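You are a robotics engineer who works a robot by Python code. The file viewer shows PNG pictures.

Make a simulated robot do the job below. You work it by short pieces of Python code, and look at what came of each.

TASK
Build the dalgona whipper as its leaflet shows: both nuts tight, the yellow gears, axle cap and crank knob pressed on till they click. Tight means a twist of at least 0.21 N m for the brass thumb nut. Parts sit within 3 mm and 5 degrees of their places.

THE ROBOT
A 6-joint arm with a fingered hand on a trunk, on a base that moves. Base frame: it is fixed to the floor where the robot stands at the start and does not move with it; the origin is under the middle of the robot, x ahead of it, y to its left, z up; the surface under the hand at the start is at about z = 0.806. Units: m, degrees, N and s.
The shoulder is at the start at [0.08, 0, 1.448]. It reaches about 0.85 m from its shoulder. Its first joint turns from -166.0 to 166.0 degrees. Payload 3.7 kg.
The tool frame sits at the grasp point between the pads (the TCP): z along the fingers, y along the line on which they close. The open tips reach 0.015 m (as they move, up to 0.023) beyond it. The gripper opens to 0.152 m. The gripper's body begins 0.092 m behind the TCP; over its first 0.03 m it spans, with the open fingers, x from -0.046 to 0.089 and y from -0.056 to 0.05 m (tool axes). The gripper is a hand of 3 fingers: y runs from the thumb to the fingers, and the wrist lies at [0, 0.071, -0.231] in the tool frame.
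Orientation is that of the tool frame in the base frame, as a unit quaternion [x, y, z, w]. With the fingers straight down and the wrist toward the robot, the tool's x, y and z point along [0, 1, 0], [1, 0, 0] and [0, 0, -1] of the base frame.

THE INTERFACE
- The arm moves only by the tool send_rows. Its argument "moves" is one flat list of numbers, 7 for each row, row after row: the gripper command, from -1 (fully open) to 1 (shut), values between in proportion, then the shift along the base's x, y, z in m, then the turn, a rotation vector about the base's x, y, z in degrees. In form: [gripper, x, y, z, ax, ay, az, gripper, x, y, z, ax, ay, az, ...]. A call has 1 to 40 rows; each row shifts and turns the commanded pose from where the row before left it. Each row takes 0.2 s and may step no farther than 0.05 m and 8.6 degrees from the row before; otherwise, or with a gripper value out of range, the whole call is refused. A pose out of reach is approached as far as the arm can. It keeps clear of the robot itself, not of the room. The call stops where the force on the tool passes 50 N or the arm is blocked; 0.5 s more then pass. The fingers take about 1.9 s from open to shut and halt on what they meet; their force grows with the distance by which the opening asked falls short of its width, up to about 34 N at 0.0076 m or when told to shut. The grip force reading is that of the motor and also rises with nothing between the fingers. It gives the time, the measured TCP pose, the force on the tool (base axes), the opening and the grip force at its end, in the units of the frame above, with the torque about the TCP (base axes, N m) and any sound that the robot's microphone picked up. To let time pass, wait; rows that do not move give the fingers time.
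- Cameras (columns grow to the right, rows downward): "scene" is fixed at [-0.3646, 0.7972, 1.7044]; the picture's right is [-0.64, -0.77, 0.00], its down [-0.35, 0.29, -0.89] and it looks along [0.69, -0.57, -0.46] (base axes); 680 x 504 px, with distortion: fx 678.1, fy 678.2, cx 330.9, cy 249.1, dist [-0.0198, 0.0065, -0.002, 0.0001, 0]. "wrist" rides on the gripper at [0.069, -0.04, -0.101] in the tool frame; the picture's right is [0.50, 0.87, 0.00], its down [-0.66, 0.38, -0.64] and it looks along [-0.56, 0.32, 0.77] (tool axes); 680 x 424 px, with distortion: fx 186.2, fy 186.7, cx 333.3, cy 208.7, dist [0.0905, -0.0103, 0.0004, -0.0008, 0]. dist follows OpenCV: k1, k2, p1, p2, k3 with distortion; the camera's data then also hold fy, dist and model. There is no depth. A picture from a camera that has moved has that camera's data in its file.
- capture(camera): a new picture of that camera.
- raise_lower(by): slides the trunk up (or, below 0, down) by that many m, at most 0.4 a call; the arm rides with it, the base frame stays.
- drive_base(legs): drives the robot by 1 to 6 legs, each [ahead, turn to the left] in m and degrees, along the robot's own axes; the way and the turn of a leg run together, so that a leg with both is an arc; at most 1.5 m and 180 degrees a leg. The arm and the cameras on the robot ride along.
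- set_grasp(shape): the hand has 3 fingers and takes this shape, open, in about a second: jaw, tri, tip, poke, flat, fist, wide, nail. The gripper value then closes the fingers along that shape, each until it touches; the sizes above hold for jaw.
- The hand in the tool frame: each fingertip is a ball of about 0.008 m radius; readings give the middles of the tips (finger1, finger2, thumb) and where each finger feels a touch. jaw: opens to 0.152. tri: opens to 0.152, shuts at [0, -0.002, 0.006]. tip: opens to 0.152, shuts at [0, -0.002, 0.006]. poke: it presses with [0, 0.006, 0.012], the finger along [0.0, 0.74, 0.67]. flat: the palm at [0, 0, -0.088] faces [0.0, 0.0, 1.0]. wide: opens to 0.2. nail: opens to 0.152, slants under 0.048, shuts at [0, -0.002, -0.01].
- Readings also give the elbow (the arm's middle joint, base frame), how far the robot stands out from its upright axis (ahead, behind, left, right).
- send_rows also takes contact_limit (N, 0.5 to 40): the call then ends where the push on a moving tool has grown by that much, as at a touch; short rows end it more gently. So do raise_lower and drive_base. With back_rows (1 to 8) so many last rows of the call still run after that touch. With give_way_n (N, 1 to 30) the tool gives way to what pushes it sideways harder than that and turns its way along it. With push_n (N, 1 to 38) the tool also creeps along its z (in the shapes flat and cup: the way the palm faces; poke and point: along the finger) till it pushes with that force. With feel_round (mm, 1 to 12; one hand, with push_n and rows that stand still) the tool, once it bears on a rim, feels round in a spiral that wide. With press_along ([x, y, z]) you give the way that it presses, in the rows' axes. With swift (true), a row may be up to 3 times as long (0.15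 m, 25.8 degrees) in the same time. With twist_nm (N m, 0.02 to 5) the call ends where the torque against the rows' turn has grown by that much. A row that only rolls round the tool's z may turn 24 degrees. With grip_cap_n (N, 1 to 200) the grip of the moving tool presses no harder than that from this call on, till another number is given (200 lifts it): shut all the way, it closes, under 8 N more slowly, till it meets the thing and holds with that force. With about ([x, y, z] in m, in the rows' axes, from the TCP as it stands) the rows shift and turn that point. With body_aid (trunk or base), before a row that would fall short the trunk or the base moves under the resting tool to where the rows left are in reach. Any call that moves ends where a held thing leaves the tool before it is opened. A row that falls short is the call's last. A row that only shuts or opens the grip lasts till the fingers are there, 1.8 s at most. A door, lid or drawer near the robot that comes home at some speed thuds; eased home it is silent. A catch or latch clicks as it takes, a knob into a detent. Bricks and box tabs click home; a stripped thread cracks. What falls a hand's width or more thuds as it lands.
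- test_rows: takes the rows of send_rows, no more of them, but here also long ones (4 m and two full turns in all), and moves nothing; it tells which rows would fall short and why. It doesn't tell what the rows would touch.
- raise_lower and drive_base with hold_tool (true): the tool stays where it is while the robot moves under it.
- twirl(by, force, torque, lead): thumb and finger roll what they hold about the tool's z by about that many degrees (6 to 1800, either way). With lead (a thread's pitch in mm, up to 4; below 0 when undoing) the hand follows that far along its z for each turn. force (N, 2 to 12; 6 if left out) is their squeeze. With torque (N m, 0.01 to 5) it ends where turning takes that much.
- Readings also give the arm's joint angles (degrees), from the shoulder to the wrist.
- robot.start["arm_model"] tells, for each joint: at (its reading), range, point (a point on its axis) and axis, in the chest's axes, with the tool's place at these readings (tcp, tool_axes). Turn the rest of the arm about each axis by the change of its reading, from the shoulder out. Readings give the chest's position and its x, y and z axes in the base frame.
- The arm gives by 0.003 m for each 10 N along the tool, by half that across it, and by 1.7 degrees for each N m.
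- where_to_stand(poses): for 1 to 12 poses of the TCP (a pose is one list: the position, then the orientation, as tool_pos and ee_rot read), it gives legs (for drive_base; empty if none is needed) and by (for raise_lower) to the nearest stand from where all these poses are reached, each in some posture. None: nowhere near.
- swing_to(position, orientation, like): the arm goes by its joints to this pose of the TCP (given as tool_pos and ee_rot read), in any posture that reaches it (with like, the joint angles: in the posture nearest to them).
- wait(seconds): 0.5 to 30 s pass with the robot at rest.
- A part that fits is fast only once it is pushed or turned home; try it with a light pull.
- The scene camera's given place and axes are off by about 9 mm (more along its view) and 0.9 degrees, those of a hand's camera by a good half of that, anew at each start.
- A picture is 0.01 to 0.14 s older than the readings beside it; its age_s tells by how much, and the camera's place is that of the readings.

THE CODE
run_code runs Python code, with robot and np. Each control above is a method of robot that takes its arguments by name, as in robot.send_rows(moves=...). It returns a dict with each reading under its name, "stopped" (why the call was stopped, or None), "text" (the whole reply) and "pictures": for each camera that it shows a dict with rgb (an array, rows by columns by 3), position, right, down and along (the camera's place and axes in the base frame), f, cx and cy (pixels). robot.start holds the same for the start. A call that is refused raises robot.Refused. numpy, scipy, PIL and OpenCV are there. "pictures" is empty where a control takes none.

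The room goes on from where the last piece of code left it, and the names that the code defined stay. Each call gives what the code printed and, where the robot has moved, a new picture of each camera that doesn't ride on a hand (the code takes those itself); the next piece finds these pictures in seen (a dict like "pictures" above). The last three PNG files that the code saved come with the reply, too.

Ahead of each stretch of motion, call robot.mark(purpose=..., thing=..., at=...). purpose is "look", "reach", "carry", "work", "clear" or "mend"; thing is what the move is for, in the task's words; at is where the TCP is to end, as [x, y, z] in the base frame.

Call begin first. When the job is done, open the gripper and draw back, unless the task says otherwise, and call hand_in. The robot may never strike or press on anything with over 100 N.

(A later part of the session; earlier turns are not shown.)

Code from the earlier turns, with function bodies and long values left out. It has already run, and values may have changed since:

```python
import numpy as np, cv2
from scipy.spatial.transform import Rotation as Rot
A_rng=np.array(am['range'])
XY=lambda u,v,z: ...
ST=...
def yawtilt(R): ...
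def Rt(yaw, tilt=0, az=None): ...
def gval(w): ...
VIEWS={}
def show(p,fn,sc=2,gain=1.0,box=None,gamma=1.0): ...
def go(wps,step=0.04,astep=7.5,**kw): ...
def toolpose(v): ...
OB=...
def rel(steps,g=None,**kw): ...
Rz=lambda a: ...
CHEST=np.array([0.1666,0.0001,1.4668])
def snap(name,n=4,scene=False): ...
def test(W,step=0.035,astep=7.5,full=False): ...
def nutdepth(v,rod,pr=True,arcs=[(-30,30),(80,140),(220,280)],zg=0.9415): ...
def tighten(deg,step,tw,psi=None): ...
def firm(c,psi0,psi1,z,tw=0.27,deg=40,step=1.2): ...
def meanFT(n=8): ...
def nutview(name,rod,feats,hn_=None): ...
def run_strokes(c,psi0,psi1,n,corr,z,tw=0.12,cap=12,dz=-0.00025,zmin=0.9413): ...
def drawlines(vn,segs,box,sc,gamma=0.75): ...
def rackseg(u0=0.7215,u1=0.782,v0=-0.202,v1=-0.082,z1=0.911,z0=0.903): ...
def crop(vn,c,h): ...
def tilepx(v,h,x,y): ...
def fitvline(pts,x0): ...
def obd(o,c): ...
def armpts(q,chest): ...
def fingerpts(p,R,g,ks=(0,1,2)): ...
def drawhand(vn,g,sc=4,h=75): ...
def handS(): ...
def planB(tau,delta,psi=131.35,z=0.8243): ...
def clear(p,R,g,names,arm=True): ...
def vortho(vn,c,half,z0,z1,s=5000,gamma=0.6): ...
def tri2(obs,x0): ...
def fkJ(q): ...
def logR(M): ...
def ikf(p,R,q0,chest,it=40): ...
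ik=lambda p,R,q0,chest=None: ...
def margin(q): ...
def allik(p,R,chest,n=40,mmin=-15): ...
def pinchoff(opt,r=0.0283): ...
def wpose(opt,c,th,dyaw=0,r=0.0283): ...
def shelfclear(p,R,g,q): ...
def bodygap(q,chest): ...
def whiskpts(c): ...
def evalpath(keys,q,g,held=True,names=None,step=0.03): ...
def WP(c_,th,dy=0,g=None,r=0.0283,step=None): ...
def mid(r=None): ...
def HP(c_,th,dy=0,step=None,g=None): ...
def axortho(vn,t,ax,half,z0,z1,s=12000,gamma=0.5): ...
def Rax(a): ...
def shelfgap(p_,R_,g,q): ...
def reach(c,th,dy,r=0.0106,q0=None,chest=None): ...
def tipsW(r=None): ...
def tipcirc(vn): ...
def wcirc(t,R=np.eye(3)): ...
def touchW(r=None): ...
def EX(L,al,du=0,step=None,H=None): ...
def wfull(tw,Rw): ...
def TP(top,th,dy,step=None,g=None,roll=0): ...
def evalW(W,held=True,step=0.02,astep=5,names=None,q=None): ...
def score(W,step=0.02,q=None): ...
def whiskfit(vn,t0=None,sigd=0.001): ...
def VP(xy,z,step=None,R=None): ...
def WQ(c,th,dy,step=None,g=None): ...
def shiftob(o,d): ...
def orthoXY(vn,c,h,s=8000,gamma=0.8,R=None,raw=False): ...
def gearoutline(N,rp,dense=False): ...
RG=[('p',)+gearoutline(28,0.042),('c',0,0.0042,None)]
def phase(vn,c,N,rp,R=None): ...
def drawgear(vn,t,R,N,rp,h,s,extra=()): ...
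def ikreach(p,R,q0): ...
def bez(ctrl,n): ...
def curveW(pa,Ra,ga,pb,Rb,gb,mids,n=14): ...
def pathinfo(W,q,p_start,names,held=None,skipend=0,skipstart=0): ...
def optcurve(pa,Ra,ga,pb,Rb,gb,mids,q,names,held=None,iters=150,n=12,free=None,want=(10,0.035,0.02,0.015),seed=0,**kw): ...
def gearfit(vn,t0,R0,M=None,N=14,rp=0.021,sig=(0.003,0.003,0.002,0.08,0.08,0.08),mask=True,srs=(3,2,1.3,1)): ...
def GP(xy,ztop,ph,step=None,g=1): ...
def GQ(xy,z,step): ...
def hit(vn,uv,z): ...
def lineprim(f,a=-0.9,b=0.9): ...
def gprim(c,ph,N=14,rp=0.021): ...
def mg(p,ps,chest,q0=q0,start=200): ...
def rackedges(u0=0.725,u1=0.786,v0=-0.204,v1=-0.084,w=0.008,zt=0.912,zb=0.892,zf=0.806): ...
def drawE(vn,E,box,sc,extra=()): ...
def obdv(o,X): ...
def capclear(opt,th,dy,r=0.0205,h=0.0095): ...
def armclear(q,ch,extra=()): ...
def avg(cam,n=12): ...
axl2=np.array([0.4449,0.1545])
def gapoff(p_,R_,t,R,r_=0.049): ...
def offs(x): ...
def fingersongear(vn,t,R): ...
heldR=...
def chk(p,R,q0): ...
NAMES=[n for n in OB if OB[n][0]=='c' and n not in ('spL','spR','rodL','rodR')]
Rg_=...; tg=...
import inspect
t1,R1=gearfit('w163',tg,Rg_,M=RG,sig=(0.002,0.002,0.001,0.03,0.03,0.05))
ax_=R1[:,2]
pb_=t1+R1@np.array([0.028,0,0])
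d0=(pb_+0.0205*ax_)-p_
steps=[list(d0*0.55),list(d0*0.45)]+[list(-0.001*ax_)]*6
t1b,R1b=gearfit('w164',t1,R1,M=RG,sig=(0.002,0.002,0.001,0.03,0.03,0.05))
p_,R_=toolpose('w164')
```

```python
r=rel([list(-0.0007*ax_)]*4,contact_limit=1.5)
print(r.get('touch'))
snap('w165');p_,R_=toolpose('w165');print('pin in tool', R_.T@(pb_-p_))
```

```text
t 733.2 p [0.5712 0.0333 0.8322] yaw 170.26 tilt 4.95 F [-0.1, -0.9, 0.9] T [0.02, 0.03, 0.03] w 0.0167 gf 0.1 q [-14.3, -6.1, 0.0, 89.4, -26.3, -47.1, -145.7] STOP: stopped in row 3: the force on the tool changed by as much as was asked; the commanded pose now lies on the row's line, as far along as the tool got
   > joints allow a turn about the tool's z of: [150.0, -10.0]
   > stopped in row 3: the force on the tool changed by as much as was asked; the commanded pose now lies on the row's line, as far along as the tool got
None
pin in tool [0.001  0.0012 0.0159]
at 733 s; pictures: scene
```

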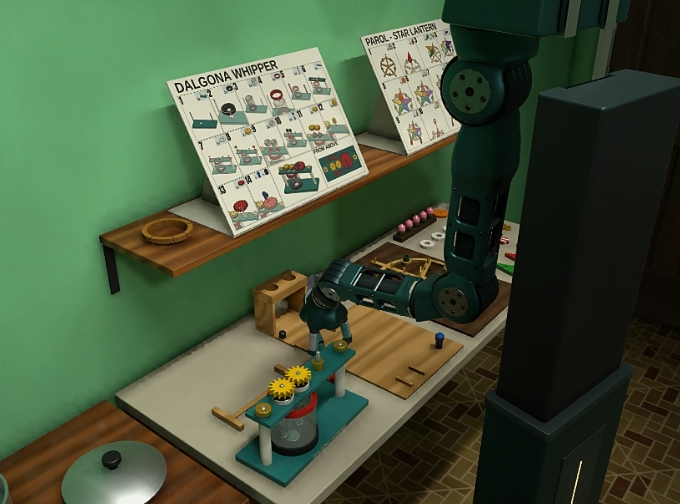

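```python
d=-0.001*ax_
r=rel([list(d)+[0,0,0,1],[0,0,0,0,0,0,1],[0,0,0,0,0,0,1],[0,0,0,0,0,0,1]],grip_cap_n=15)
print(r['fingertips'],r.get('touch'))
snap('w166');t2_,R2_=gearfit('w166',t1b,R1b,M=RG,sig=(0.002,0.002,0.001,0.03,0.03,0.05))
p_,R_=toolpose('w166');print('pin in tool',R_.T@(t2_+R2_@np.array([0.028,0,0])-p_))
show(VIEWS['w166'],'a.png',6,box=(270,120,410,240),gamma=0.8)
```

```text
t 734.5 p [0.5696 0.0323 0.8308] yaw 170.26 tilt 4.87 F [0.3, 0.9, 0.1] T [-0.03, -0.02, 0.02] w 0.0053 gf 15.6 q [-14.2, -6.2, 0.0, 89.2, -26.4, -46.9, -145.6] STOP: None
   > mean force: [-0.59, 0.34, 1.97]
   > touch: [[0.0024, -0.0016, 0.0051], [-0.0008, -0.001, 0.0045], [0.0007, -0.0057, 0.0051]]
   > joints allow a turn about the tool's z of: [150.0, -10.0]
[[0.0064, 0.0041, 0.0052], [-0.0039, 0.0031, 0.005], [0.0007, -0.0107, 0.0044]] [[0.0024, -0.0016, 0.0051], [-0.0008, -0.001, 0.0045], [0.0007, -0.0057, 0.0051]]
fit [0.5543 0.0513 0.8141] axis [-0.0183  0.0538  0.9984] yaw -49.04 sd [0.26 0.43 0.67 9.05 7.94 3.14] [('w166', 'p', 92, 0.23)]
   in tool [-0.0169  0.0195  0.0144] [ 0.0206 -0.0214 -0.9996]
pin in tool [ 0.0008 -0.0022  0.0153]
at 734 s; pictures: scene, a.png
```

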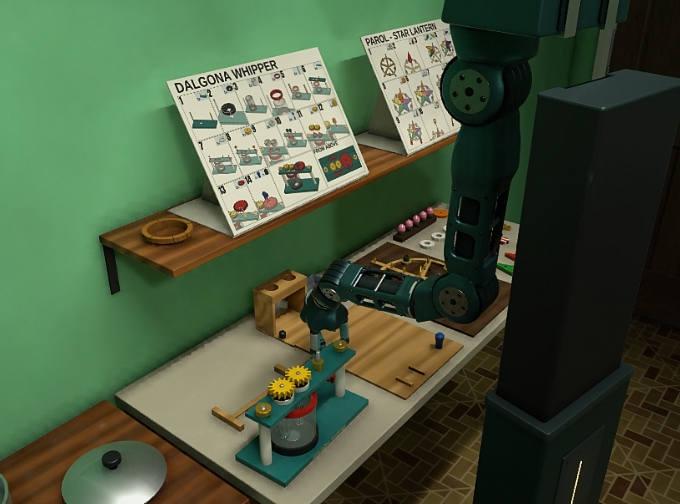

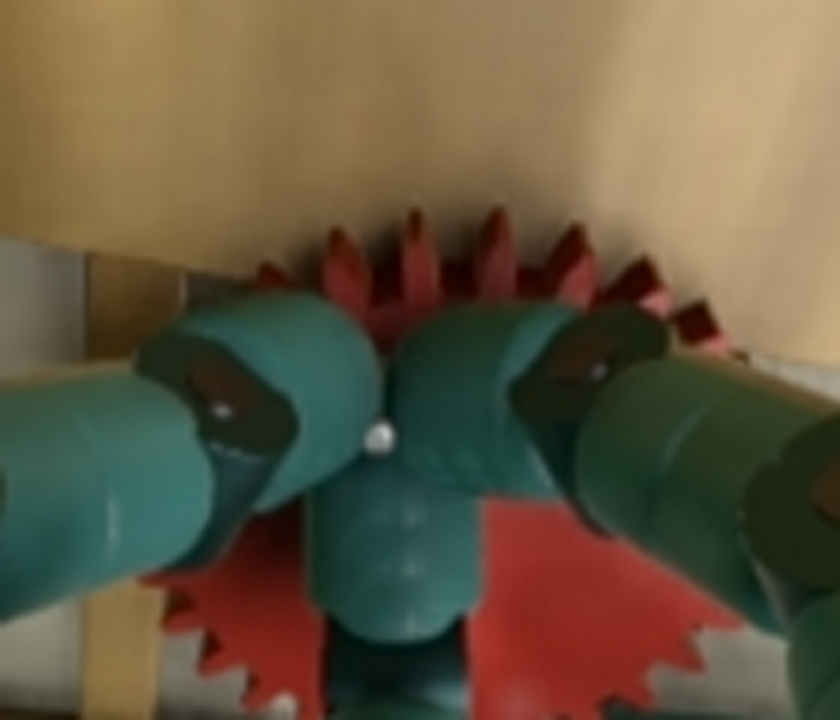

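```python
robot.mark(purpose='mend',thing='red gear',at=(ST['p']+np.array([0.002,-0.002,0.02])).round(4).tolist())
r=rel([[0.0002,-0.0002,0.003],[0.0004,-0.0004,0.005],[0.0007,-0.0007,0.006],[0.0007,-0.0007,0.006]],g=1)
print(r['fingertips'],r.get('touch'))
pq,Rq=p_,R_
snap('w167');p_,R_=toolpose('w167')
t3=p_+R_@Rq.T@(t2_-pq);R3=R_@Rq.T@R2_
t3_,R3_=gearfit('w167',t3,R3,M=RG,sig=(0.002,0.002,0.003,0.1,0.1,0.05))
print('pin in tool',R_.T@(t3_+R3_@np.array([0.028,0,0])-p_))
show(VIEWS['w167'],'a.png',6,box=(270,120,410,240),gamma=0.8)
```

```text
t 735.7 p [0.5729 0.0317 0.8511] yaw 170.26 tilt 4.98 F [-1.1, -1.0, -1.5] T [0.0, 0.02, 0.0] w 0.0053 gf 15.1 q [-13.9, -6.6, 0.0, 94.1, -24.5, -50.8, -148.5] STOP: None
   > touch: [[0.0027, -0.0011, 0.0052], [0.0002, -0.0007, 0.0045], [0.0006, -0.0058, 0.0052]]
   > joints allow a turn about the tool's z of: [120.0, -10.0]
[[0.0064, 0.0041, 0.0052], [-0.0039, 0.0031, 0.005], [0.0007, -0.0107, 0.0044]] [[0.0027, -0.0011, 0.0052], [0.0002, -0.0007, 0.0045], [0.0006, -0.0058, 0.0052]]
fit [0.5567 0.0499 0.8348] axis [-0.0109  0.0851  0.9963] yaw -48.11 sd [ 0.31  0.58  0.93 10.15  8.51  3.22] [('w167', 'p', 95, 0.28)]
   in tool [-0.0161  0.0195  0.0143] [-0.0112 -0.0234 -0.9997]
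pin in tool [ 0.0013 -0.0025  0.0146]
at 736 s; pictures: scene, a.png
```

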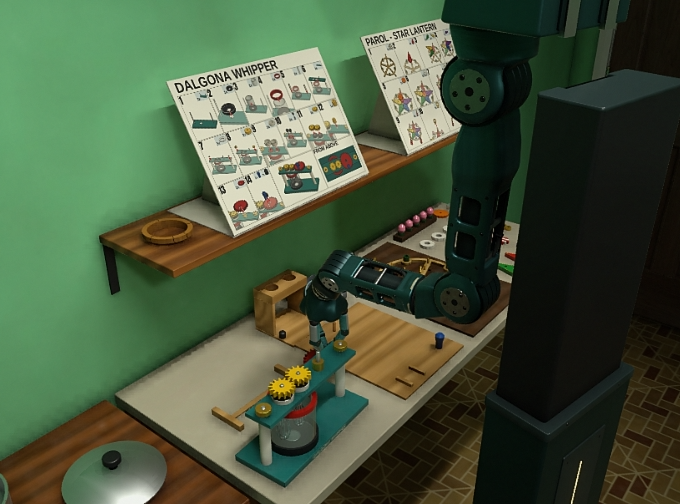

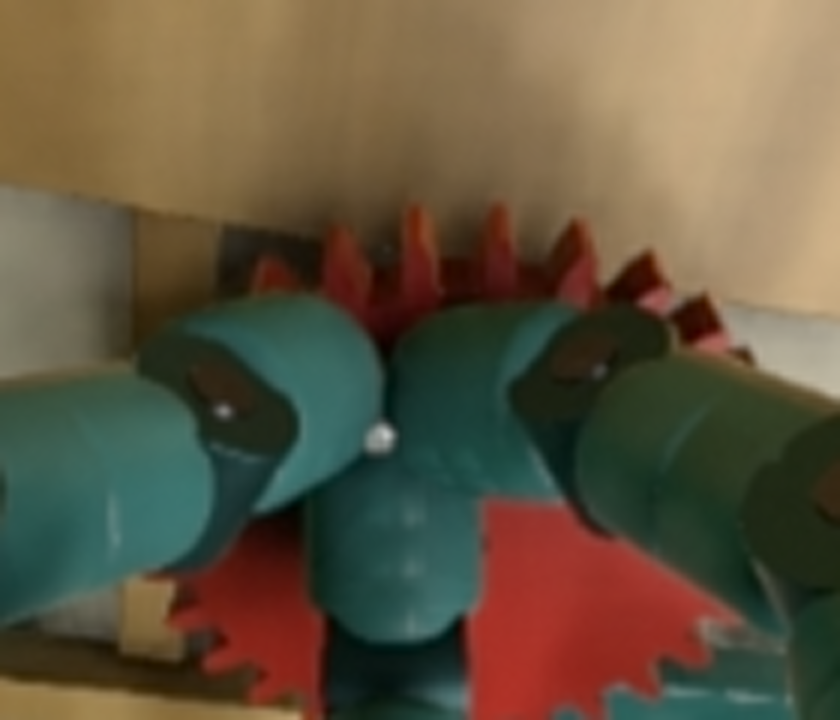

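```python
for j in robot.start['arm_model']['joints'] if 'joints' in robot.start['arm_model'] else [robot.start['arm_model']]: print(j)
Gt=R_.T@(t3_-p_);GR_=R_.T@R3_
for z in (0.98,0.95):
    w=GP(axl2,z,194.9);print(w[0],yawtilt(w[1]))
    print(robot.where_to_stand(poses=[list(map(float,w[0]))+list(map(float,Rot.from_matrix(w[1]).as_quat()))])['text'])
    for s in allik(w[0],w[1],CHEST): print(s)
```

```text
{'at': [22.81, 46.92, 0.0, 31.4, -15.98, -115.17, -24.8], 'range': [[-164.0, 164.0], [-66.0, 124.0], [0.0, 0.0], [2.0, 147.0], [-164.0, 164.0], [-115.0, 55.0], [-172.0, 172.0]], 'point': [[0.0799, 0.0001, 0.0983], [0.0799, 0.0001, 0.0001], [0.1489, -0.0289, -0.0699], [0.3318, -0.1058, -0.2074], [0.4009, -0.1349, -0.2587], [0.5616, -0.2024, -0.2947], [0.5166, -0.2024, -0.3483]], 'axis': [[0.0, -0.0001, -1.0], [-0.3876, -0.9218, 0.0001], [0.0, 0.0, 0.0], [-0.3876, -0.9218, 0.0001], [0.9028, -0.3796, -0.2023], [-0.3213, -0.9077, 0.2697], [-0.6428, -0.0001, -0.7661]], 'slides': [False, False, False, False, False, False, False], 'tcp': [0.4909, -0.2025, -0.5253], 'tool_axes': [[0.0, 1.0, -0.0002], [1.0, 0.0, 0.0], [0.0, -0.0002, -1.0]]}
[0.4204 0.1489 0.9946] (np.float64(53.27696775556663), np.float64(1.4860279088931614))
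legs: [[0.0, -68.2], [-0.4039, 0.0], [0.0, 68.2]]
by: 0.0
[0.4204 0.1489 0.9646] (np.float64(53.27696775556663), np.float64(1.4860279088931614))
legs: [[0.0, -68.2], [-0.4039, 0.0], [0.0, 68.2]]
by: 0.0
at 736 s; pictures: scene
```

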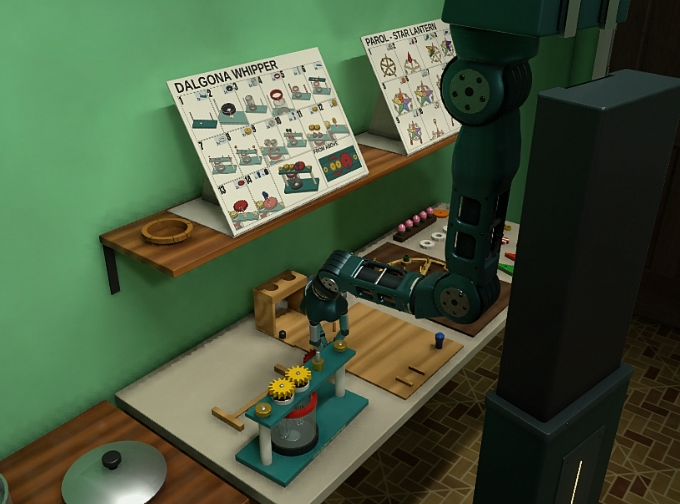

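```python
print(CHEST,A_rng)
def bestik(p,R,chest):
    S=allik(np.array(p),R,np.array(chest),n=12,mmin=-30)
    if not S: return None
    q=max(S,key=margin);return round(float(margin(q))),round(float(bodygap(q,np.array(chest))),3),q.round(0).astype(int).tolist()
for dx in (0,-0.1,-0.2,-0.3):
    print(dx,[bestik([0.4204,0.1489,z],Rt(53.3),CHEST+[dx,0,0]) for z in (0.995,0.965)])
for ps in range(120,230,10):
    print(ps,[bestik([0.418,0.147,z],Rt(ps),CHEST) for z in (0.995,0.965)])
```

```text
[0.1666 0.0001 1.4668] [[-164.  164.]
 [ -66.  124.]
 [   0.    0.]
 [   2.  147.]
 [-164.  164.]
 [-115.   55.]
 [-172.  172.]]
0 [None, (-28, 0.22, [136, -94, 0, 111, 164, -23, 7])]
-0.1 [None, (-28, 0.32, [147, -94, 0, 95, -20, 40, -180])]
-0.2 [(-24, 0.267, [-26, 30, 0, 75, -26, -139, -42]), (-18, 0.265, [-26, 30, 0, 69, -24, -133, -38])]
-0.3 [(2, 0.37, [-22, 57, 0, 22, -21, -113, -34]), None]
120 [(-15, 0.089, [-57, -5, 0, 125, -48, -130, -92]), (-10, 0.083, [-57, -7, 0, 120, -44, -125, -86])]
130 [(-9, 0.082, [-58, -7, 0, 127, -47, -124, -98]), (-4, 0.077, [-58, -9, 0, 122, -44, -119, -93])]
140 [(-3, 0.076, [-59, -9, 0, 129, -46, -118, -105]), (2, 0.071, [-59, -11, 0, 124, -44, -113, -99])]
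150 [(3, 0.07, [-59, -11, 0, 131, -44, -112, -111]), (8, 0.064, [-59, -13, 0, 126, -42, -107, -106])]
160 [(10, 0.063, [-58, -13, 0, 133, -41, -105, -118]), (15, 0.057, [-58, -15, 0, 127, -40, -100, -113])]
170 [(12, 0.055, [-57, -15, 0, 135, -37, -99, -125]), (18, 0.05, [-57, -17, 0, 129, -36, -93, -121])]
180 [(11, 0.047, [-55, -17, 0, 136, -32, -93, -134]), (17, 0.041, [-55, -19, 0, 130, -32, -87, -130])]
190 [(10, 0.038, [-53, -19, 0, 137, -26, -87, -143]), (15, 0.032, [-53, -21, 0, 132, -26, -80, -140])]
200 [(9, 0.03, [-49, -20, 0, 138, -19, -82, -154]), (15, 0.023, [-49, -22, 0, 132, -19, -75, -152])]
210 [(6, 0.021, [-45, -21, 0, 139, -10, -79, -166]), (7, 0.015, [-45, -23, 0, 133, -10, -71, -165])]
220 [(-7, 0.015, [-41, -22, 0, 139, -1, -77, -179]), (-7, 0.008, [-41, -23, 0, 133, -1, -70, -179])]
at 736 s; pictures: none, as the robot has not moved
```

```python
q0=ST['q'].copy()
for uv in [(0.55,-0.14),(0.58,-0.14),(0.52,-0.14),(0.55,-0.17)]:
    c=XY([uv[0],uv[1],0.816]) if True else None
    out=[]
    for A in (195,205,215):
        pin=np.array(c)+0.028*np.array([np.cos(np.radians(A)),np.sin(np.radians(A)),0])+[0,0,0.0155]
        row=[A]
        q=q0.copy()
        for ps in np.linspace(170,A-141.6,6): q,m=chk(pin,Rt(ps),q)
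        row.append((m,q.round(0).astype(int).tolist()))
        for ps in (160,170,180,190):
            q,m=chk(pin,Rt(ps),q0);row.append((ps,m[0],m[1]))
        print(uv,np.round(c,4),row)
print({k:OB[k] for k in ('peg1','peg2','cornerB','cornerF','rg','pin','holder','knob')})
```

```text
Traceback (most recent call last):
  File "code294", line 3, in <module>
    c=XY([uv[0],uv[1],0.816]) if True else None
      ~~^^^^^^^^^^^^^^^^^^^^^
TypeError: <lambda>() missing 2 required positional arguments: 'v' and 'z'
at 736 s; pictures: none, as the robot has not moved
```

```python
q0=ST['q'].copy()
for uv in [(0.55,-0.14),(0.58,-0.14),(0.52,-0.14),(0.55,-0.17)]:
    c=XY(uv[0],uv[1],0.816)
    for A in (195,205,215):
        pin=np.array(c)+0.028*np.array([np.cos(np.radians(A)),np.sin(np.radians(A)),0])+[0,0,0.0155]
        row=[A]
        q=q0.copy()
        for ps in np.linspace(170,A-141.6,6): q,m=chk(pin,Rt(ps),q)
        row.append((m[:2],q.round(0).astype(int).tolist()))
        for ps in (160,170,180,190):
            q,m=chk(pin,Rt(ps),q0);row.append((ps,m[0],m[1]))
        print(uv,np.round(c,4),row)
print({k:OB[k] for k in ('peg1','peg2','cornerB','cornerF','rg','pin','holder','knob')})
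```

```text
(0.55, -0.14) [ 0.5668 -0.029   0.816 ] [195, ((7, 0.167), [-3, 8, 0, 74, -31, -108, -53]), (160, 16, 0.057), (170, -3, 0.055), (180, -21, 0.055), (190, -39, 0.059)]
(0.55, -0.14) [ 0.5668 -0.029   0.816 ] [205, ((12, 0.158), [-4, 6, 0, 76, -35, -103, -61]), (160, 14, 0.059), (170, -4, 0.057), (180, -23, 0.058), (190, -40, 0.062)]
(0.55, -0.14) [ 0.5668 -0.029   0.816 ] [215, ((18, 0.149), [-4, 5, 0, 78, -37, -97, -69]), (160, 13, 0.061), (170, -6, 0.06), (180, -24, 0.061), (190, -41, 0.065)]
(0.58, -0.14) [ 0.5962 -0.0231  0.816 ] [195, ((9, 0.2), [-4, 14, 0, 66, -30, -106, -51]), (160, 18, 0.085), (170, 0, 0.083), (180, -18, 0.083), (190, -35, 0.086)]
(0.58, -0.14) [ 0.5962 -0.0231  0.816 ] [205, ((13, 0.19), [-5, 12, 0, 69, -34, -102, -60]), (160, 16, 0.087), (170, -1, 0.085), (180, -19, 0.085), (190, -36, 0.088)]
(0.58, -0.14) [ 0.5962 -0.0231  0.816 ] [215, ((19, 0.18), [-5, 10, 0, 71, -37, -96, -68]), (160, 15, 0.09), (170, -2, 0.088), (180, -20, 0.088), (190, -37, 0.091)]
(0.52, -0.14) [ 0.5374 -0.0349  0.816 ] [195, ((7, 0.136), [-3, 3, 0, 81, -32, -108, -54]), (160, 13, 0.029), (170, -6, 0.028), (180, -26, 0.029), (190, -43, 0.034)]
(0.52, -0.14) [ 0.5374 -0.0349  0.816 ] [205, ((12, 0.127), [-3, 1, 0, 83, -35, -103, -62]), (160, 11, 0.031), (170, -8, 0.03), (180, -27, 0.032), (190, -45, 0.037)]
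(0.52, -0.14) [ 0.5374 -0.0349  0.816 ] [215, ((17, 0.118), [-3, 0, 0, 84, -38, -98, -71]), (160, 10, 0.034), (170, -10, 0.033), (180, -29, 0.036), (190, -46, 0.04)]
(0.55, -0.17) [ 0.5727 -0.0584  0.816 ] [195, ((10, 0.173), [2, 9, 0, 73, -33, -105, -57]), (160, 6, 0.066), (170, -13, 0.066), (180, -31, 0.068), (190, -47, 0.072)]
(0.55, -0.17) [ 0.5727 -0.0584  0.816 ] [205, ((15, 0.164), [1, 7, 0, 75, -36, -100, -65]), (160, 5, 0.068), (170, -14, 0.068), (180, -32, 0.071), (190, -48, 0.075)]
(0.55, -0.17) [ 0.5727 -0.0584  0.816 ] [215, ((21, 0.154), [1, 6, 0, 77, -38, -94, -73]), (160, 3, 0.072), (170, -15, 0.072), (180, -33, 0.074), (190, -48, 0.079)]
{'peg1': ('c', np.float64(0.6426985867271793), np.float64(-0.002263841148278274), 0.004, 0.832), 'peg2': ('c', np.float64(0.6542756248014409), np.float64(-0.06113350887237058), 0.004, 0.832), 'cornerB': ('c', 0.4905, 0.0775, 0.004, 0.924), 'cornerF': ('c', 0.4435, 0.065, 0.004, 0.924), 'rg': ('c', np.float64(0.552121816973923), np.float64(0.05239908995154941), 0.045, 0.817), 'pin': ('c', np.float64(0.5702251000576368), np.float64(0.03116494279971752), 0.003, 0.83), 'holder': ('c', np.float64(0.4231752298376254), np.float64(0.23546129886214534), 0.049, 0.832), 'knob': ('c', np.float64(0.45160657527902637), np.float64(-0.19860762371873686), 0.0095, 0.843)}
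at 736 s; pictures: none, as the robot has not moved
```

```python
cS=np.array([0.570,-0.026])
yw0=np.degrees(np.arctan2(R3_[1,0],R3_[0,0]))%360;print(yw0)
W=[]
n=16
for i in range(1,n+1):
    s=i/n; s2=s*s*(3-2*s); sy=0.5*(s+s2)
    xy=t3_[:2]+(cS-t3_[:2])*min(1,s2*1.05)
    z=0.8348+0.004*np.sin(np.pi*min(1,s*1.3))-(0.8348-0.8235)*max(0,(s-0.6)/0.4)
    lev=min(1,s*2.5)
    Rgear=Rot.from_rotvec((1-lev)*Rot.from_matrix(R3_@Rz(-yw0)).as_rotvec()).as_matrix()@Rz(yw0+(200-yw0)*sy)
    Rtool=Rgear@GR_.T
    W.append((np.array([xy[0],xy[1],z])-Rtool@Gt,Rtool,1))
test(W,0.04,8.5)
q=ST['q'].copy()
for w in W[1::2]:
    q,m=chk(w[0],w[1],q);c=clear(w[0],w[1],1,[n_ for n_ in NAMES if n_ not in('rg','pin')]);k=min(c,key=c.get);print(w[0],np.round(yawtilt(w[1]),1),m,k,round(c[k],3))
```

```text
311.88564937410115
20 rows: every row is in reach
fingertips at the last pose, as now bent (base frame): [[0.543, -0.029, 0.833], [0.551, -0.035, 0.833], [0.541, -0.045, 0.833]]
[0.5699 0.0257 0.8527] [160.8   3.7] (34, 0.082, 0.1056) cornerB 0.045
[0.5662 0.0139 0.8536] [147.5   2.6] (47, 0.085, 0.1034) cornerB 0.05
[ 0.5616 -0.0003  0.8535] [131.6   1.7] (46, 0.093, 0.0951) cornerB 0.057
[ 0.5567 -0.0141  0.8529] [114.3   1.5] (35, 0.107, 0.0824) br0 0.064
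[ 0.5524 -0.0256  0.8509] [97.1  1.5] (26, 0.123, 0.0681) br0 0.061
[ 0.5494 -0.0337  0.8454] [81.1  1.5] (18, 0.142, 0.0561) peg1 0.059
[ 0.5477 -0.0375  0.8416] [67.8  1.5] (12, 0.158, 0.0475) br0 0.059
[ 0.5461 -0.0337  0.8381] [58.4  1.5] (8, 0.169, 0.0433) br0 0.056
at 736 s; pictures: scene
```

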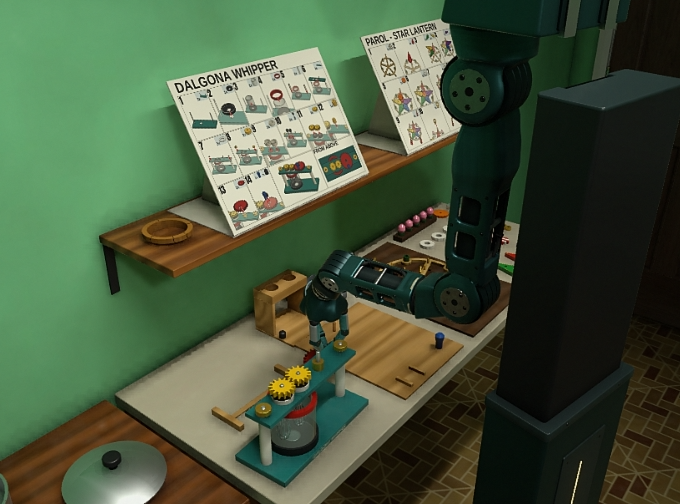

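```python
W=[]
n=18
for i in range(1,n+1):
    s=i/n; s2=s*s*(3-2*s); sy=0.5*(s+s2)
    xy=t3_[:2]+(cS-t3_[:2])*min(1,s2*1.05)
    z=0.8348+0.004*np.sin(np.pi*min(1,s*1.3))-(0.8348-0.8235)*max(0,(s-0.6)/0.4)
    lev=min(1,s*2.5)
    Rgear=Rot.from_rotvec((1-lev)*Rot.from_matrix(R3_@Rz(-yw0)).as_rotvec()).as_matrix()@Rz(yw0+(200-yw0)*sy)
    Rtool=Rgear@GR_.T
    W.append((np.array([xy[0],xy[1],z])-Rtool@Gt,Rtool,1))
tt=test(W,0.04,8.5)
assert 'every row is in reach' in tt
robot.mark(purpose='mend',thing='red gear',at=(W[-1][0]-[0,0,0.0075]).round(4).tolist())
r=go(W,0.04,8.5)
snap('w168');p_,R_=toolpose('w168')
t4,R4=gearfit('w168',p_+R_@Gt,R_@GR_,M=RG,sig=(0.002,0.002,0.003,0.1,0.1,0.08))
print('pin in tool',R_.T@(t4+R4@np.array([0.028,0,0])-p_))
show(VIEWS['w168'],'a.png',4,box=(220,90,460,270),gamma=0.8)
```

```text
18 rows: every row is in reach
fingertips at the last pose, as now bent (base frame): [[0.543, -0.029, 0.833], [0.551, -0.035, 0.833], [0.541, -0.045, 0.833]]
t 739.7 p [ 0.5452 -0.0355  0.838 ] yaw 58.31 tilt 1.89 F [0.5, 0.7, 0.0] T [-0.03, 0.02, -0.02] w 0.0055 gf 14.8 q [-5.5, 8.1, 0.0, 74.9, -34.3, -107.3, -55.8] STOP: None
   > touch: [[0.0025, -0.0005, 0.005], [0.0, -0.0019, 0.0053], [0.0013, -0.006, 0.0056]]
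   > joints allow a turn about the tool's z of: [20.0, -110.0]
fit [ 0.5687 -0.0272  0.8237] axis [0.0304 0.0511 0.9982] yaw -159.45 sd [0.78 0.15 0.94 8.   8.72 3.32] [('w168', 'p', 92, 0.13)]
   in tool [-0.0151  0.0193  0.0148] [-0.016   0.0302 -0.9994]
pin in tool [ 0.0021 -0.0029  0.0139]
at 740 s; pictures: scene, a.png
```

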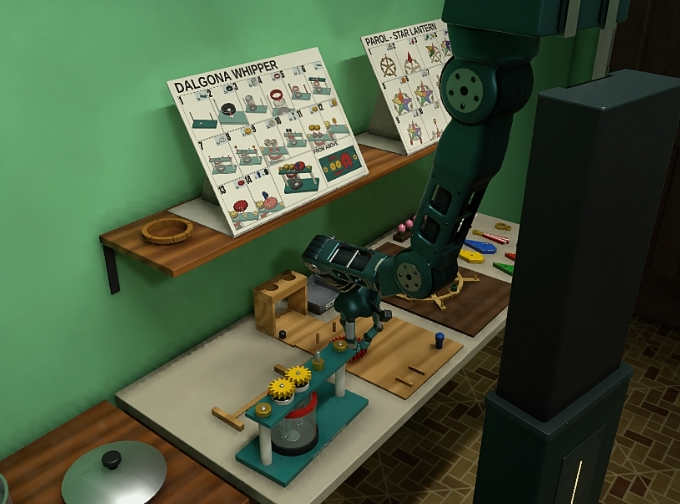

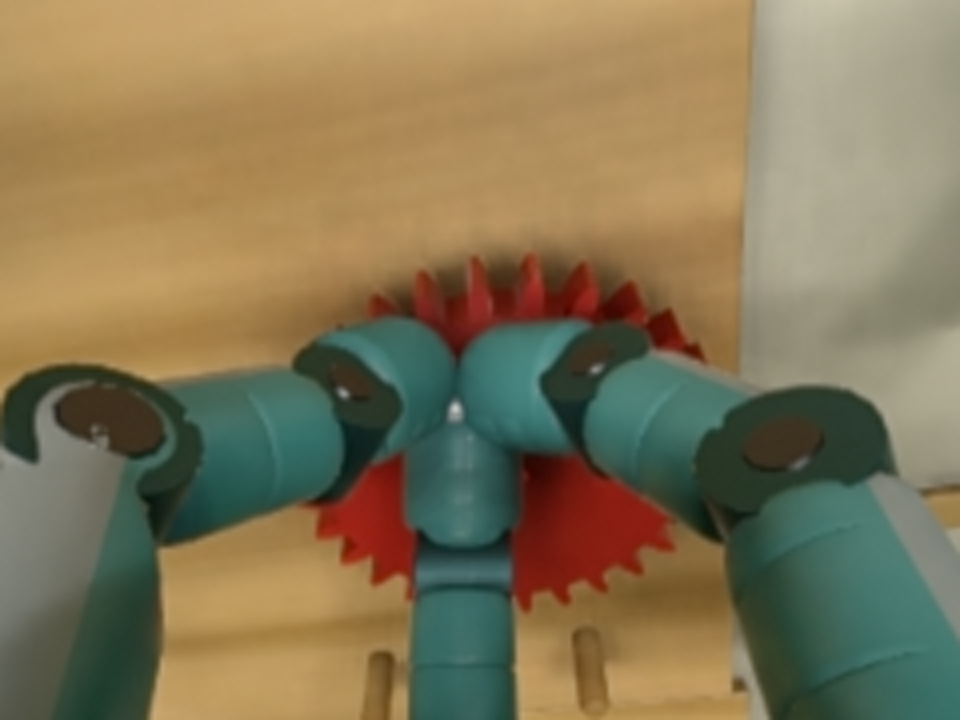

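```python
r=rel([[0,0,-0.003],[0,0,-0.002]]+[[0,0,-0.001]]*5,g=1,contact_limit=2.5)
snap('w169');p_,R_=toolpose('w169')
t5,R5=gearfit('w169',np.r_[t4[:2],0.816],Rz(200.5),M=RG,sig=(0.002,0.002,0.002,0.1,0.1,0.08))
print('pin in tool',R_.T@(t5+R5@np.array([0.028,0,0])-p_))
```

```text
t 741.5 p [ 0.547  -0.0345  0.831 ] yaw 58.53 tilt 1.87 F [0.5, 0.3, 0.8] T [0.04, 0.01, -0.02] w 0.0055 gf 14.9 q [-5.5, 8.6, 0.0, 72.5, -33.9, -105.6, -54.8] STOP: stopped in row 7: the force on the tool changed by as much as was asked; the commanded pose now lies on the row's line, as far along as the tool got
   > touch: [[0.0033, -0.0007, 0.0057], [-0.0001, -0.0017, 0.005], [0.0019, -0.007, 0.004]]
   > joints allow a turn about the tool's z of: [30.0, -110.0]
   > stopped in row 7: the force on the tool changed by as much as was asked; the commanded pose now lies on the row's line, as far along as the tool got
fit [ 0.5701 -0.0261  0.8167] axis [0.0056 0.0014 1.    ] yaw -159.08 sd [0.73 0.14 0.87 7.7  9.67 3.21] [('w169', 'p', 94, 0.16)]
   in tool [-0.0152  0.0199  0.0138] [-0.0196 -0.0235 -0.9995]
pin in tool [ 0.0019 -0.0023  0.014 ]
at 741 s; pictures: scene
```

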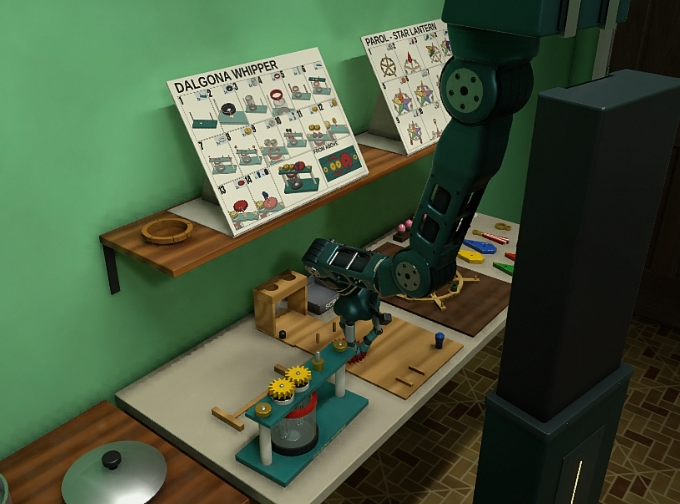

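```python
pb5=t5+R5@np.array([0.028,0,0]);pb5[2]=0.816;print(pb5)
pc=ST['p'].copy()
W=[(pc+[0,0,0.0015],ST['R'],gval(0.013)),(pc+[0,0,0.005],ST['R'],gval(0.020))]
tgt=np.r_[pb5[:2],0.8375]
for i in range(1,14):
    s=i/13;W.append((W[1][0]+(tgt-W[1][0])*min(1,2*s),Rt(58.5+(162-58.5)*s),gval(0.020)))
tt=test(W,0.04,8.5);assert 'every row is in reach' in tt
robot.mark(purpose='mend',thing='red gear',at=np.r_[pb5[:2],0.831].round(4).tolist())
r=go(W,0.04,8.5)
snap('w170');p_,R_=toolpose('w170')
t6,R6=gearfit('w170',np.r_[t5[:2],0.816],Rz(200.9),M=RG,sig=(0.002,0.002,0.0005,0.01,0.01,0.08))
pb6=t6+R6@np.array([0.028,0,0]);print('pin in tool',R_.T@(pb6-p_), r['fingertips'])
show(VIEWS['w170'],'a.png',4,box=(220,90,460,270),gamma=0.8)
```

```text
[ 0.5439 -0.0361  0.816 ]
15 rows: every row is in reach
fingertips at the last pose, as now bent (base frame): [[0.538, -0.041, 0.832], [0.542, -0.031, 0.832], [0.554, -0.04, 0.832]]
t 744.9 p [ 0.5446 -0.0365  0.8372] yaw 162.02 tilt 0.23 F [0.4, -1.0, -1.1] T [-0.06, 0.02, 0.03] w 0.019 gf 0.1 q [3.4, -10.3, 0.0, 95.6, -13.0, -47.1, -159.8] STOP: None
   > joints allow a turn about the tool's z of: [120.0, 0.0]
fit [ 0.5705 -0.027   0.8159] axis [-0.0002  0.0024  1.    ] yaw -158.84 sd [0.11 0.28 0.4  6.35 7.37 2.58] [('w170', 'p', 108, 0.19)]
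   in tool [-0.0168 -0.0222  0.0216] [ 0.0003  0.0024 -1.    ]
pin in tool [ 0.0009 -0.0005  0.0217] [[0.0161, 0.009, 0.0066], [-0.0149, 0.0094, 0.0061], [-0.0006, -0.0178, 0.0059]]
at 745 s; pictures: scene, a.png
```

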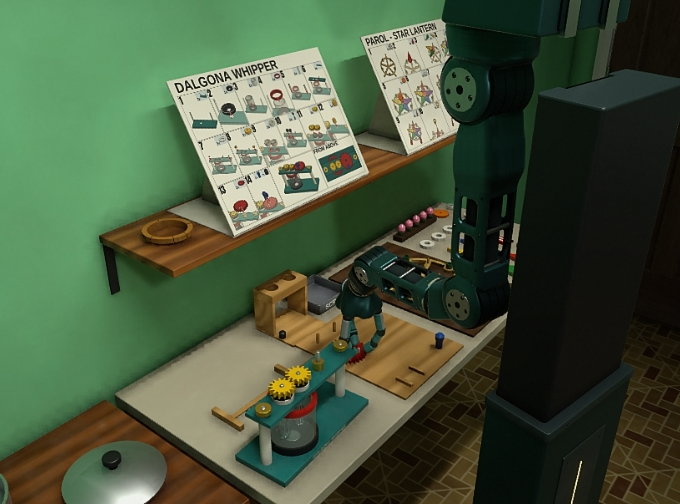

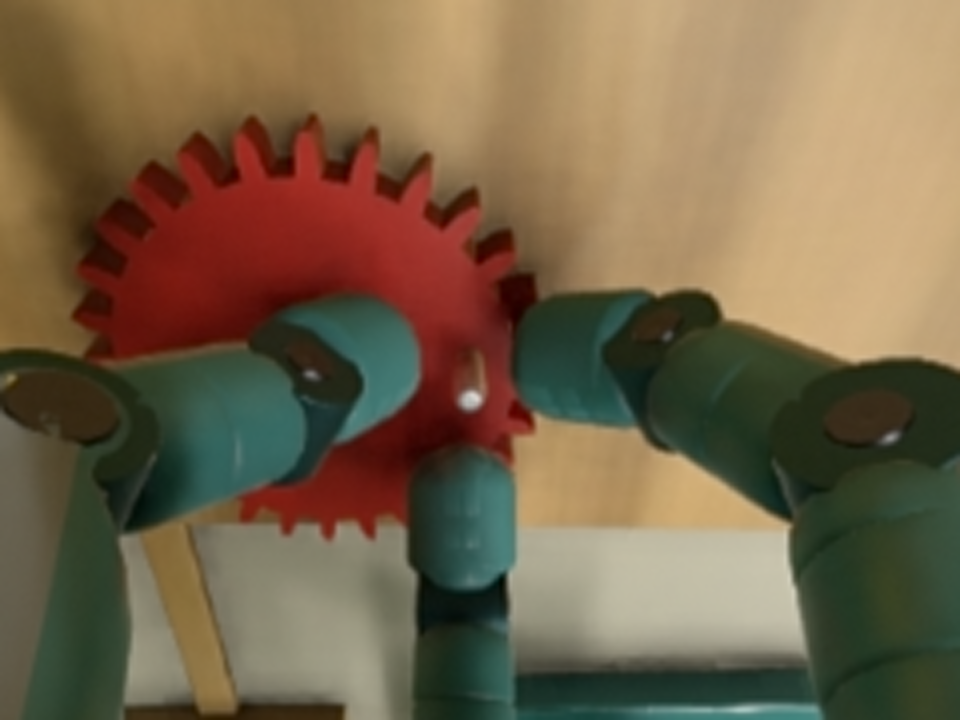

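```python
g11=gval(0.012)
r=rel([[0,0,-0.002,0,0,0,g11],[0,0,-0.002,0,0,0,g11]]+[[0,0,-0.0007,0,0,0,g11]]*5,contact_limit=1.6)
snap('w171');p_,R_=toolpose('w171');print('pin in tool',R_.T@(pb6-p_), r['fingertips'])
show(VIEWS['w171'],'a.png',4,box=(220,90,460,270),gamma=0.8)
```

```text
t 747.0 p [ 0.544  -0.0358  0.8308] yaw 161.77 tilt 0.11 F [0.6, 0.4, 0.3] T [-0.02, -0.01, 0.02] w 0.0125 gf 0.0 q [3.6, -10.0, 0.0, 94.0, -13.2, -45.8, -159.5] STOP: stopped in row 7: the force on the tool changed by as much as was asked; the commanded pose now lies on the row's line, as far along as the tool got
   > touch: [-, -, [-0.0011, -0.0143, 0.0156]]
   > joints allow a turn about the tool's z of: [130.0, 0.0]
   > stopped in row 7: the force on the tool changed by as much as was asked; the commanded pose now lies on the row's line, as far along as the tool got
pin in tool [ 0.0006 -0.0002  0.0159] [[0.013, 0.0071, 0.0055], [-0.0133, 0.0072, 0.0065], [0.0004, -0.0141, 0.0062]]
at 747 s; pictures: scene, a.png
```

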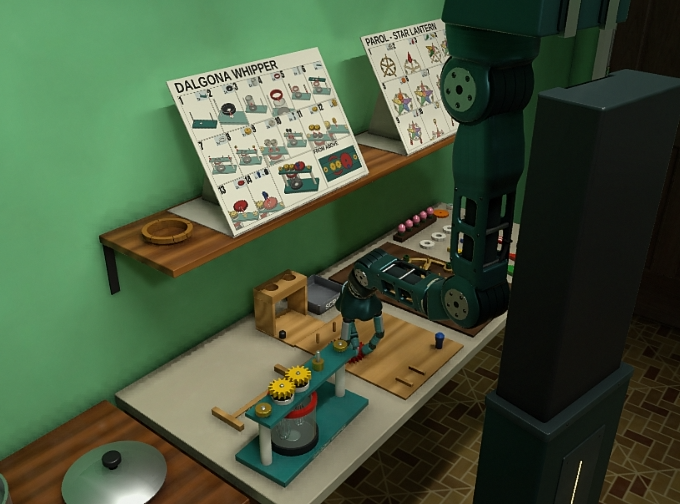

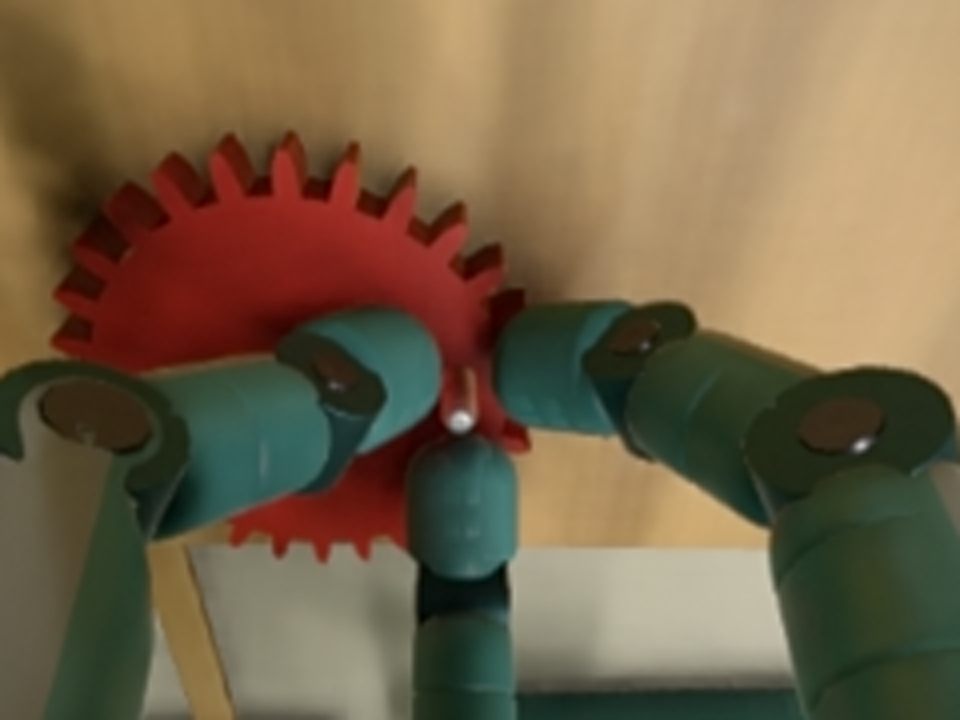

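```python
r=rel([[0,0,-0.001,0,0,0,1],[0,0,0,0,0,0,1],[0,0,0,0,0,0,1],[0,0,0,0,0,0,1]],grip_cap_n=16)
print(r['fingertips'],r.get('touch'))
snap('w172');t7,R7=gearfit('w172',t6,R6,M=RG,sig=(0.002,0.002,0.001,0.03,0.03,0.08))
p_,R_=toolpose('w172');print('pin in tool',R_.T@(t7+R7@np.array([0.028,0,0])-p_))
Gt=R_.T@(t7-p_);GR_=R_.T@R7
show(VIEWS['w172'],'a.png',4,box=(220,90,460,270),gamma=0.8)
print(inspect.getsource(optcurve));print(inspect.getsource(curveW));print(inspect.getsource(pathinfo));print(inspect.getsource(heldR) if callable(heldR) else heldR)
```

```text
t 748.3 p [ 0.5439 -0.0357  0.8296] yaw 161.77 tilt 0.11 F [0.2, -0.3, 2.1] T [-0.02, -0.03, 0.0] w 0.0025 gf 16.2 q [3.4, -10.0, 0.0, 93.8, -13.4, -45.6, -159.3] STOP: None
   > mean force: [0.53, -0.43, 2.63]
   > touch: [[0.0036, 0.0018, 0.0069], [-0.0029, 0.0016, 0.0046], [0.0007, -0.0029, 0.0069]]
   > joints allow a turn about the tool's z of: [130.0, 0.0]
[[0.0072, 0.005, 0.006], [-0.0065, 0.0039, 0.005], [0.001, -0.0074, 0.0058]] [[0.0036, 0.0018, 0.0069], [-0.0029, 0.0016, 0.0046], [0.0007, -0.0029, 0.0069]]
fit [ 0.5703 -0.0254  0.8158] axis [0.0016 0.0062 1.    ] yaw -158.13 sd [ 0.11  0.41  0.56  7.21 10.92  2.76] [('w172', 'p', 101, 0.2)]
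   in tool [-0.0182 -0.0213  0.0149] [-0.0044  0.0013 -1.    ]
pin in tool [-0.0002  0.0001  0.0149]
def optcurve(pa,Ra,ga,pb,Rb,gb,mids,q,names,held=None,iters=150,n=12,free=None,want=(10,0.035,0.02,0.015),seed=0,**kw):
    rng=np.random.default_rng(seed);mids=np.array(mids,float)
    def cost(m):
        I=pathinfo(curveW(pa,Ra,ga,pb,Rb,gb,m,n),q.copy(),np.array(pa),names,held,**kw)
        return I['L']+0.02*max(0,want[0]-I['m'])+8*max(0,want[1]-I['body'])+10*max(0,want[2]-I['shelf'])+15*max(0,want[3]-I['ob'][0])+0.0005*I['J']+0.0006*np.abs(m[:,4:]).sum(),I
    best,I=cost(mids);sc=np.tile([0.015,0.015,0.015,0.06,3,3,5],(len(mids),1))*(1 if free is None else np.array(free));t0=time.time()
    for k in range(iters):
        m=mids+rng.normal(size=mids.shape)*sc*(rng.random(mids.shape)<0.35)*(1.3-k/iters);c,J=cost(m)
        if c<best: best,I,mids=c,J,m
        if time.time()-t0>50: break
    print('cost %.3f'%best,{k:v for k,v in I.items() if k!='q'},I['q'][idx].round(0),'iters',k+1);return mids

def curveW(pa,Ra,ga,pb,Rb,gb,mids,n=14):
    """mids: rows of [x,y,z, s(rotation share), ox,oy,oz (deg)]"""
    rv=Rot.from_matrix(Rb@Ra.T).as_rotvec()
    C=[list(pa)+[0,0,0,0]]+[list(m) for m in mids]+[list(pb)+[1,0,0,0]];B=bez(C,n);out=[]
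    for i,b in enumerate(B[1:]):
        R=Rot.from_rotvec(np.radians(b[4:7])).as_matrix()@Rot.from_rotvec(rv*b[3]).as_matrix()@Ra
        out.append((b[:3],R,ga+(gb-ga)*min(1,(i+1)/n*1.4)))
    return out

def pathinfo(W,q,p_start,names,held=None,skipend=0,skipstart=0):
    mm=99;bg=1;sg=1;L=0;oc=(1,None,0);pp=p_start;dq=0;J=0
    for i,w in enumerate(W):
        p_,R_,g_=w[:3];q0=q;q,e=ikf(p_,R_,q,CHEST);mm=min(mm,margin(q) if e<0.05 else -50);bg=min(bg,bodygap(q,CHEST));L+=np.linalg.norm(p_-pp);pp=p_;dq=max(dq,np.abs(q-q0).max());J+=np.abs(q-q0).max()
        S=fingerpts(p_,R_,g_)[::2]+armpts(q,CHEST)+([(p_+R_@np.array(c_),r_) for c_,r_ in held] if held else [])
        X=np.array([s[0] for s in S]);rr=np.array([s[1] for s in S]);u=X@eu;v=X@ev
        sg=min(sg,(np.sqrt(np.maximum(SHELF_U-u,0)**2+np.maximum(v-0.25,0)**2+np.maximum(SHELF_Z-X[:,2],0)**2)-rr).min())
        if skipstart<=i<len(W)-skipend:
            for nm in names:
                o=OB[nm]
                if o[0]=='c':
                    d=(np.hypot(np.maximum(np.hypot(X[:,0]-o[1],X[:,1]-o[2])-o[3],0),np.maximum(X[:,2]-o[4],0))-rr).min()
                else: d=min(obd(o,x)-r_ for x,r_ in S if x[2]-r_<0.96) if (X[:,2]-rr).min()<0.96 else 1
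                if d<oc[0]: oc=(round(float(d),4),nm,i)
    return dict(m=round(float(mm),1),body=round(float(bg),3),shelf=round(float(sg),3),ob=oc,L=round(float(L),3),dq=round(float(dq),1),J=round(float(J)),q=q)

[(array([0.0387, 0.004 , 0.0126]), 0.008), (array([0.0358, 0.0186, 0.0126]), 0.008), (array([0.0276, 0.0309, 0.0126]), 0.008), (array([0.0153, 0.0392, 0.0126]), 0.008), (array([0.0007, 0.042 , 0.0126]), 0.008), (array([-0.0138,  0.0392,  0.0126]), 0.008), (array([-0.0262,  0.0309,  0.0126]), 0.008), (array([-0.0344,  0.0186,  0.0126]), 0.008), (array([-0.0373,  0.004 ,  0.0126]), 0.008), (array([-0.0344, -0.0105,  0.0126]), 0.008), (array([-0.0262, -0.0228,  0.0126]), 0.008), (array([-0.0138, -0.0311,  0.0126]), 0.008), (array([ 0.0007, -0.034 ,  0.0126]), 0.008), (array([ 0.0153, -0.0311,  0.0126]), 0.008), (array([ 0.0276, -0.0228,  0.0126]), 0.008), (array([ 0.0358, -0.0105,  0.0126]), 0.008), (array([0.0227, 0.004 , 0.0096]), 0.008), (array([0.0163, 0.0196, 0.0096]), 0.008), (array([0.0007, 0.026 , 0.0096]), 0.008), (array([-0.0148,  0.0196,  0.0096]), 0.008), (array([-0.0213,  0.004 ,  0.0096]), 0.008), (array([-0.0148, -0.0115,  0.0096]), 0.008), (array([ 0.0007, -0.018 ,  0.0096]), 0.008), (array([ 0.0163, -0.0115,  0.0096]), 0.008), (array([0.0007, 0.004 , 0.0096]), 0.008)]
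at 748 s; pictures: scene, a.png
```

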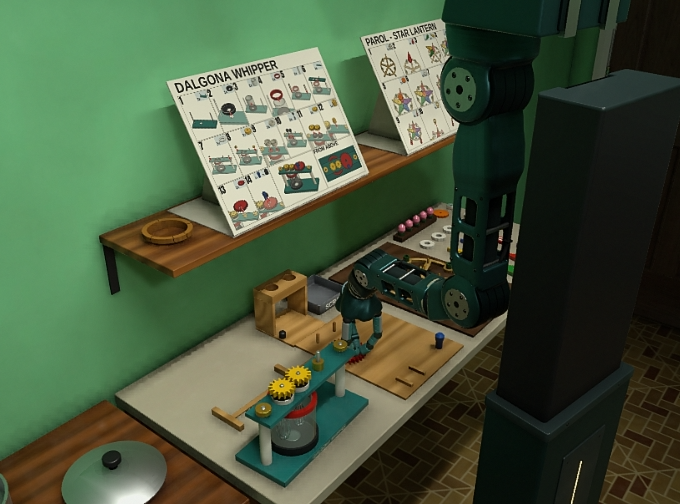

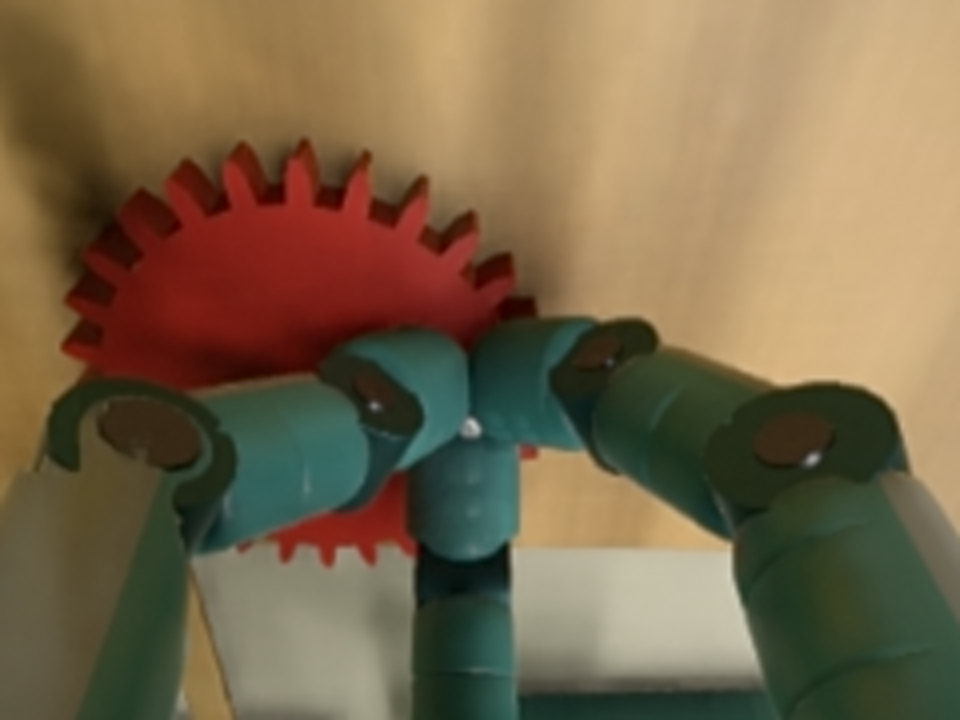

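```python
NAMES=[n_ for n_ in NAMES if n_ not in('rg','pin')]
def heldgear():
    H=[]
    for r_,k in ((0.039,16),(0.024,8),(0,1)):
        for a in np.arange(k)*2*np.pi/k: H.append((Gt+GR_@np.array([r_*np.cos(a),r_*np.sin(a),-0.004]),0.008))
    return H
heldR=heldgear()
wH=GP(axl2,0.981,194.6);print(wH[0],yawtilt(wH[1]))
pa=ST['p']+[0,0,0.022];Ra=ST['R']
qa,_=ikf(pa,Ra,ST['q'].copy(),CHEST)
mids=[[pa[0],pa[1],0.93,0.2,0,0,0],[0.50,0.06,1.01,0.8,0,0,0]]
mids=optcurve(pa,Ra,1,wH[0],wH[1],1,mids,qa,NAMES,held=heldR,free=[1,1,1,1,0,0,1],iters=120,skipend=2,want=(5,0.035,0.02,0.02))
print(mids)
Wc=curveW(pa,Ra,1,wH[0],wH[1],1,mids,16)
print(pathinfo(Wc,qa.copy(),pa,NAMES,heldR))
for w in Wc: print(w[0],np.round(yawtilt(w[1]),1))
```

```text
[0.4178 0.1471 0.9959] (np.float64(154.58253547818174), np.float64(0.265032696119038))
cost 0.332 {'m': 6.1, 'body': 0.041, 'shelf': 0.093, 'ob': (0.02, 'cornerB', 5), 'L': 0.292, 'dq': 9.5, 'J': 73} [ -59.  -12.  132.  -42. -109. -114.] iters 120
[[ 0.5356 -0.0072  0.9012  0.2869  0.      0.      2.4718]
 [ 0.5189  0.0423  1.0296  0.8685  0.      0.     -2.892 ]]
{'m': 6.1, 'body': 0.041, 'shelf': 0.093, 'ob': (0.007, 'axle', 15), 'L': 0.292, 'dq': 7.2, 'J': 73, 'q': array([ -58.6335,  -12.2012,    0.    ,  132.2463,  -42.3919, -108.8839, -114.1893])}
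[ 0.5427 -0.0304  0.8627] [161.8   0.1]
[ 0.5406 -0.0242  0.8742] [161.6   0.1]
[ 0.5381 -0.0174  0.8868] [161.2   0.1]
[ 0.5351 -0.01    0.9003] [160.6   0.1]
[ 0.5315 -0.0019  0.9142] [159.9   0.1]
[0.5271 0.007  0.9282] [159.2   0.1]
[0.5219 0.0166 0.942 ] [158.4   0.1]
[0.5157 0.0271 0.9551] [157.6   0.1]
[0.5084 0.0384 0.9673] [156.9   0.1]
[0.5    0.0507 0.9782] [156.1   0.2]
[0.4902 0.064  0.9874] [155.5   0.2]
[0.479  0.0784 0.9945] [155.    0.2]
[0.4663 0.0938 0.9993] [154.6   0.2]
[0.4519 0.1104 1.0014] [154.4   0.2]
[0.4358 0.1281 1.0003] [154.3   0.3]
[0.4178 0.1471 0.9959] [154.6   0.3]
at 748 s; pictures: none, as the robot has not moved
```

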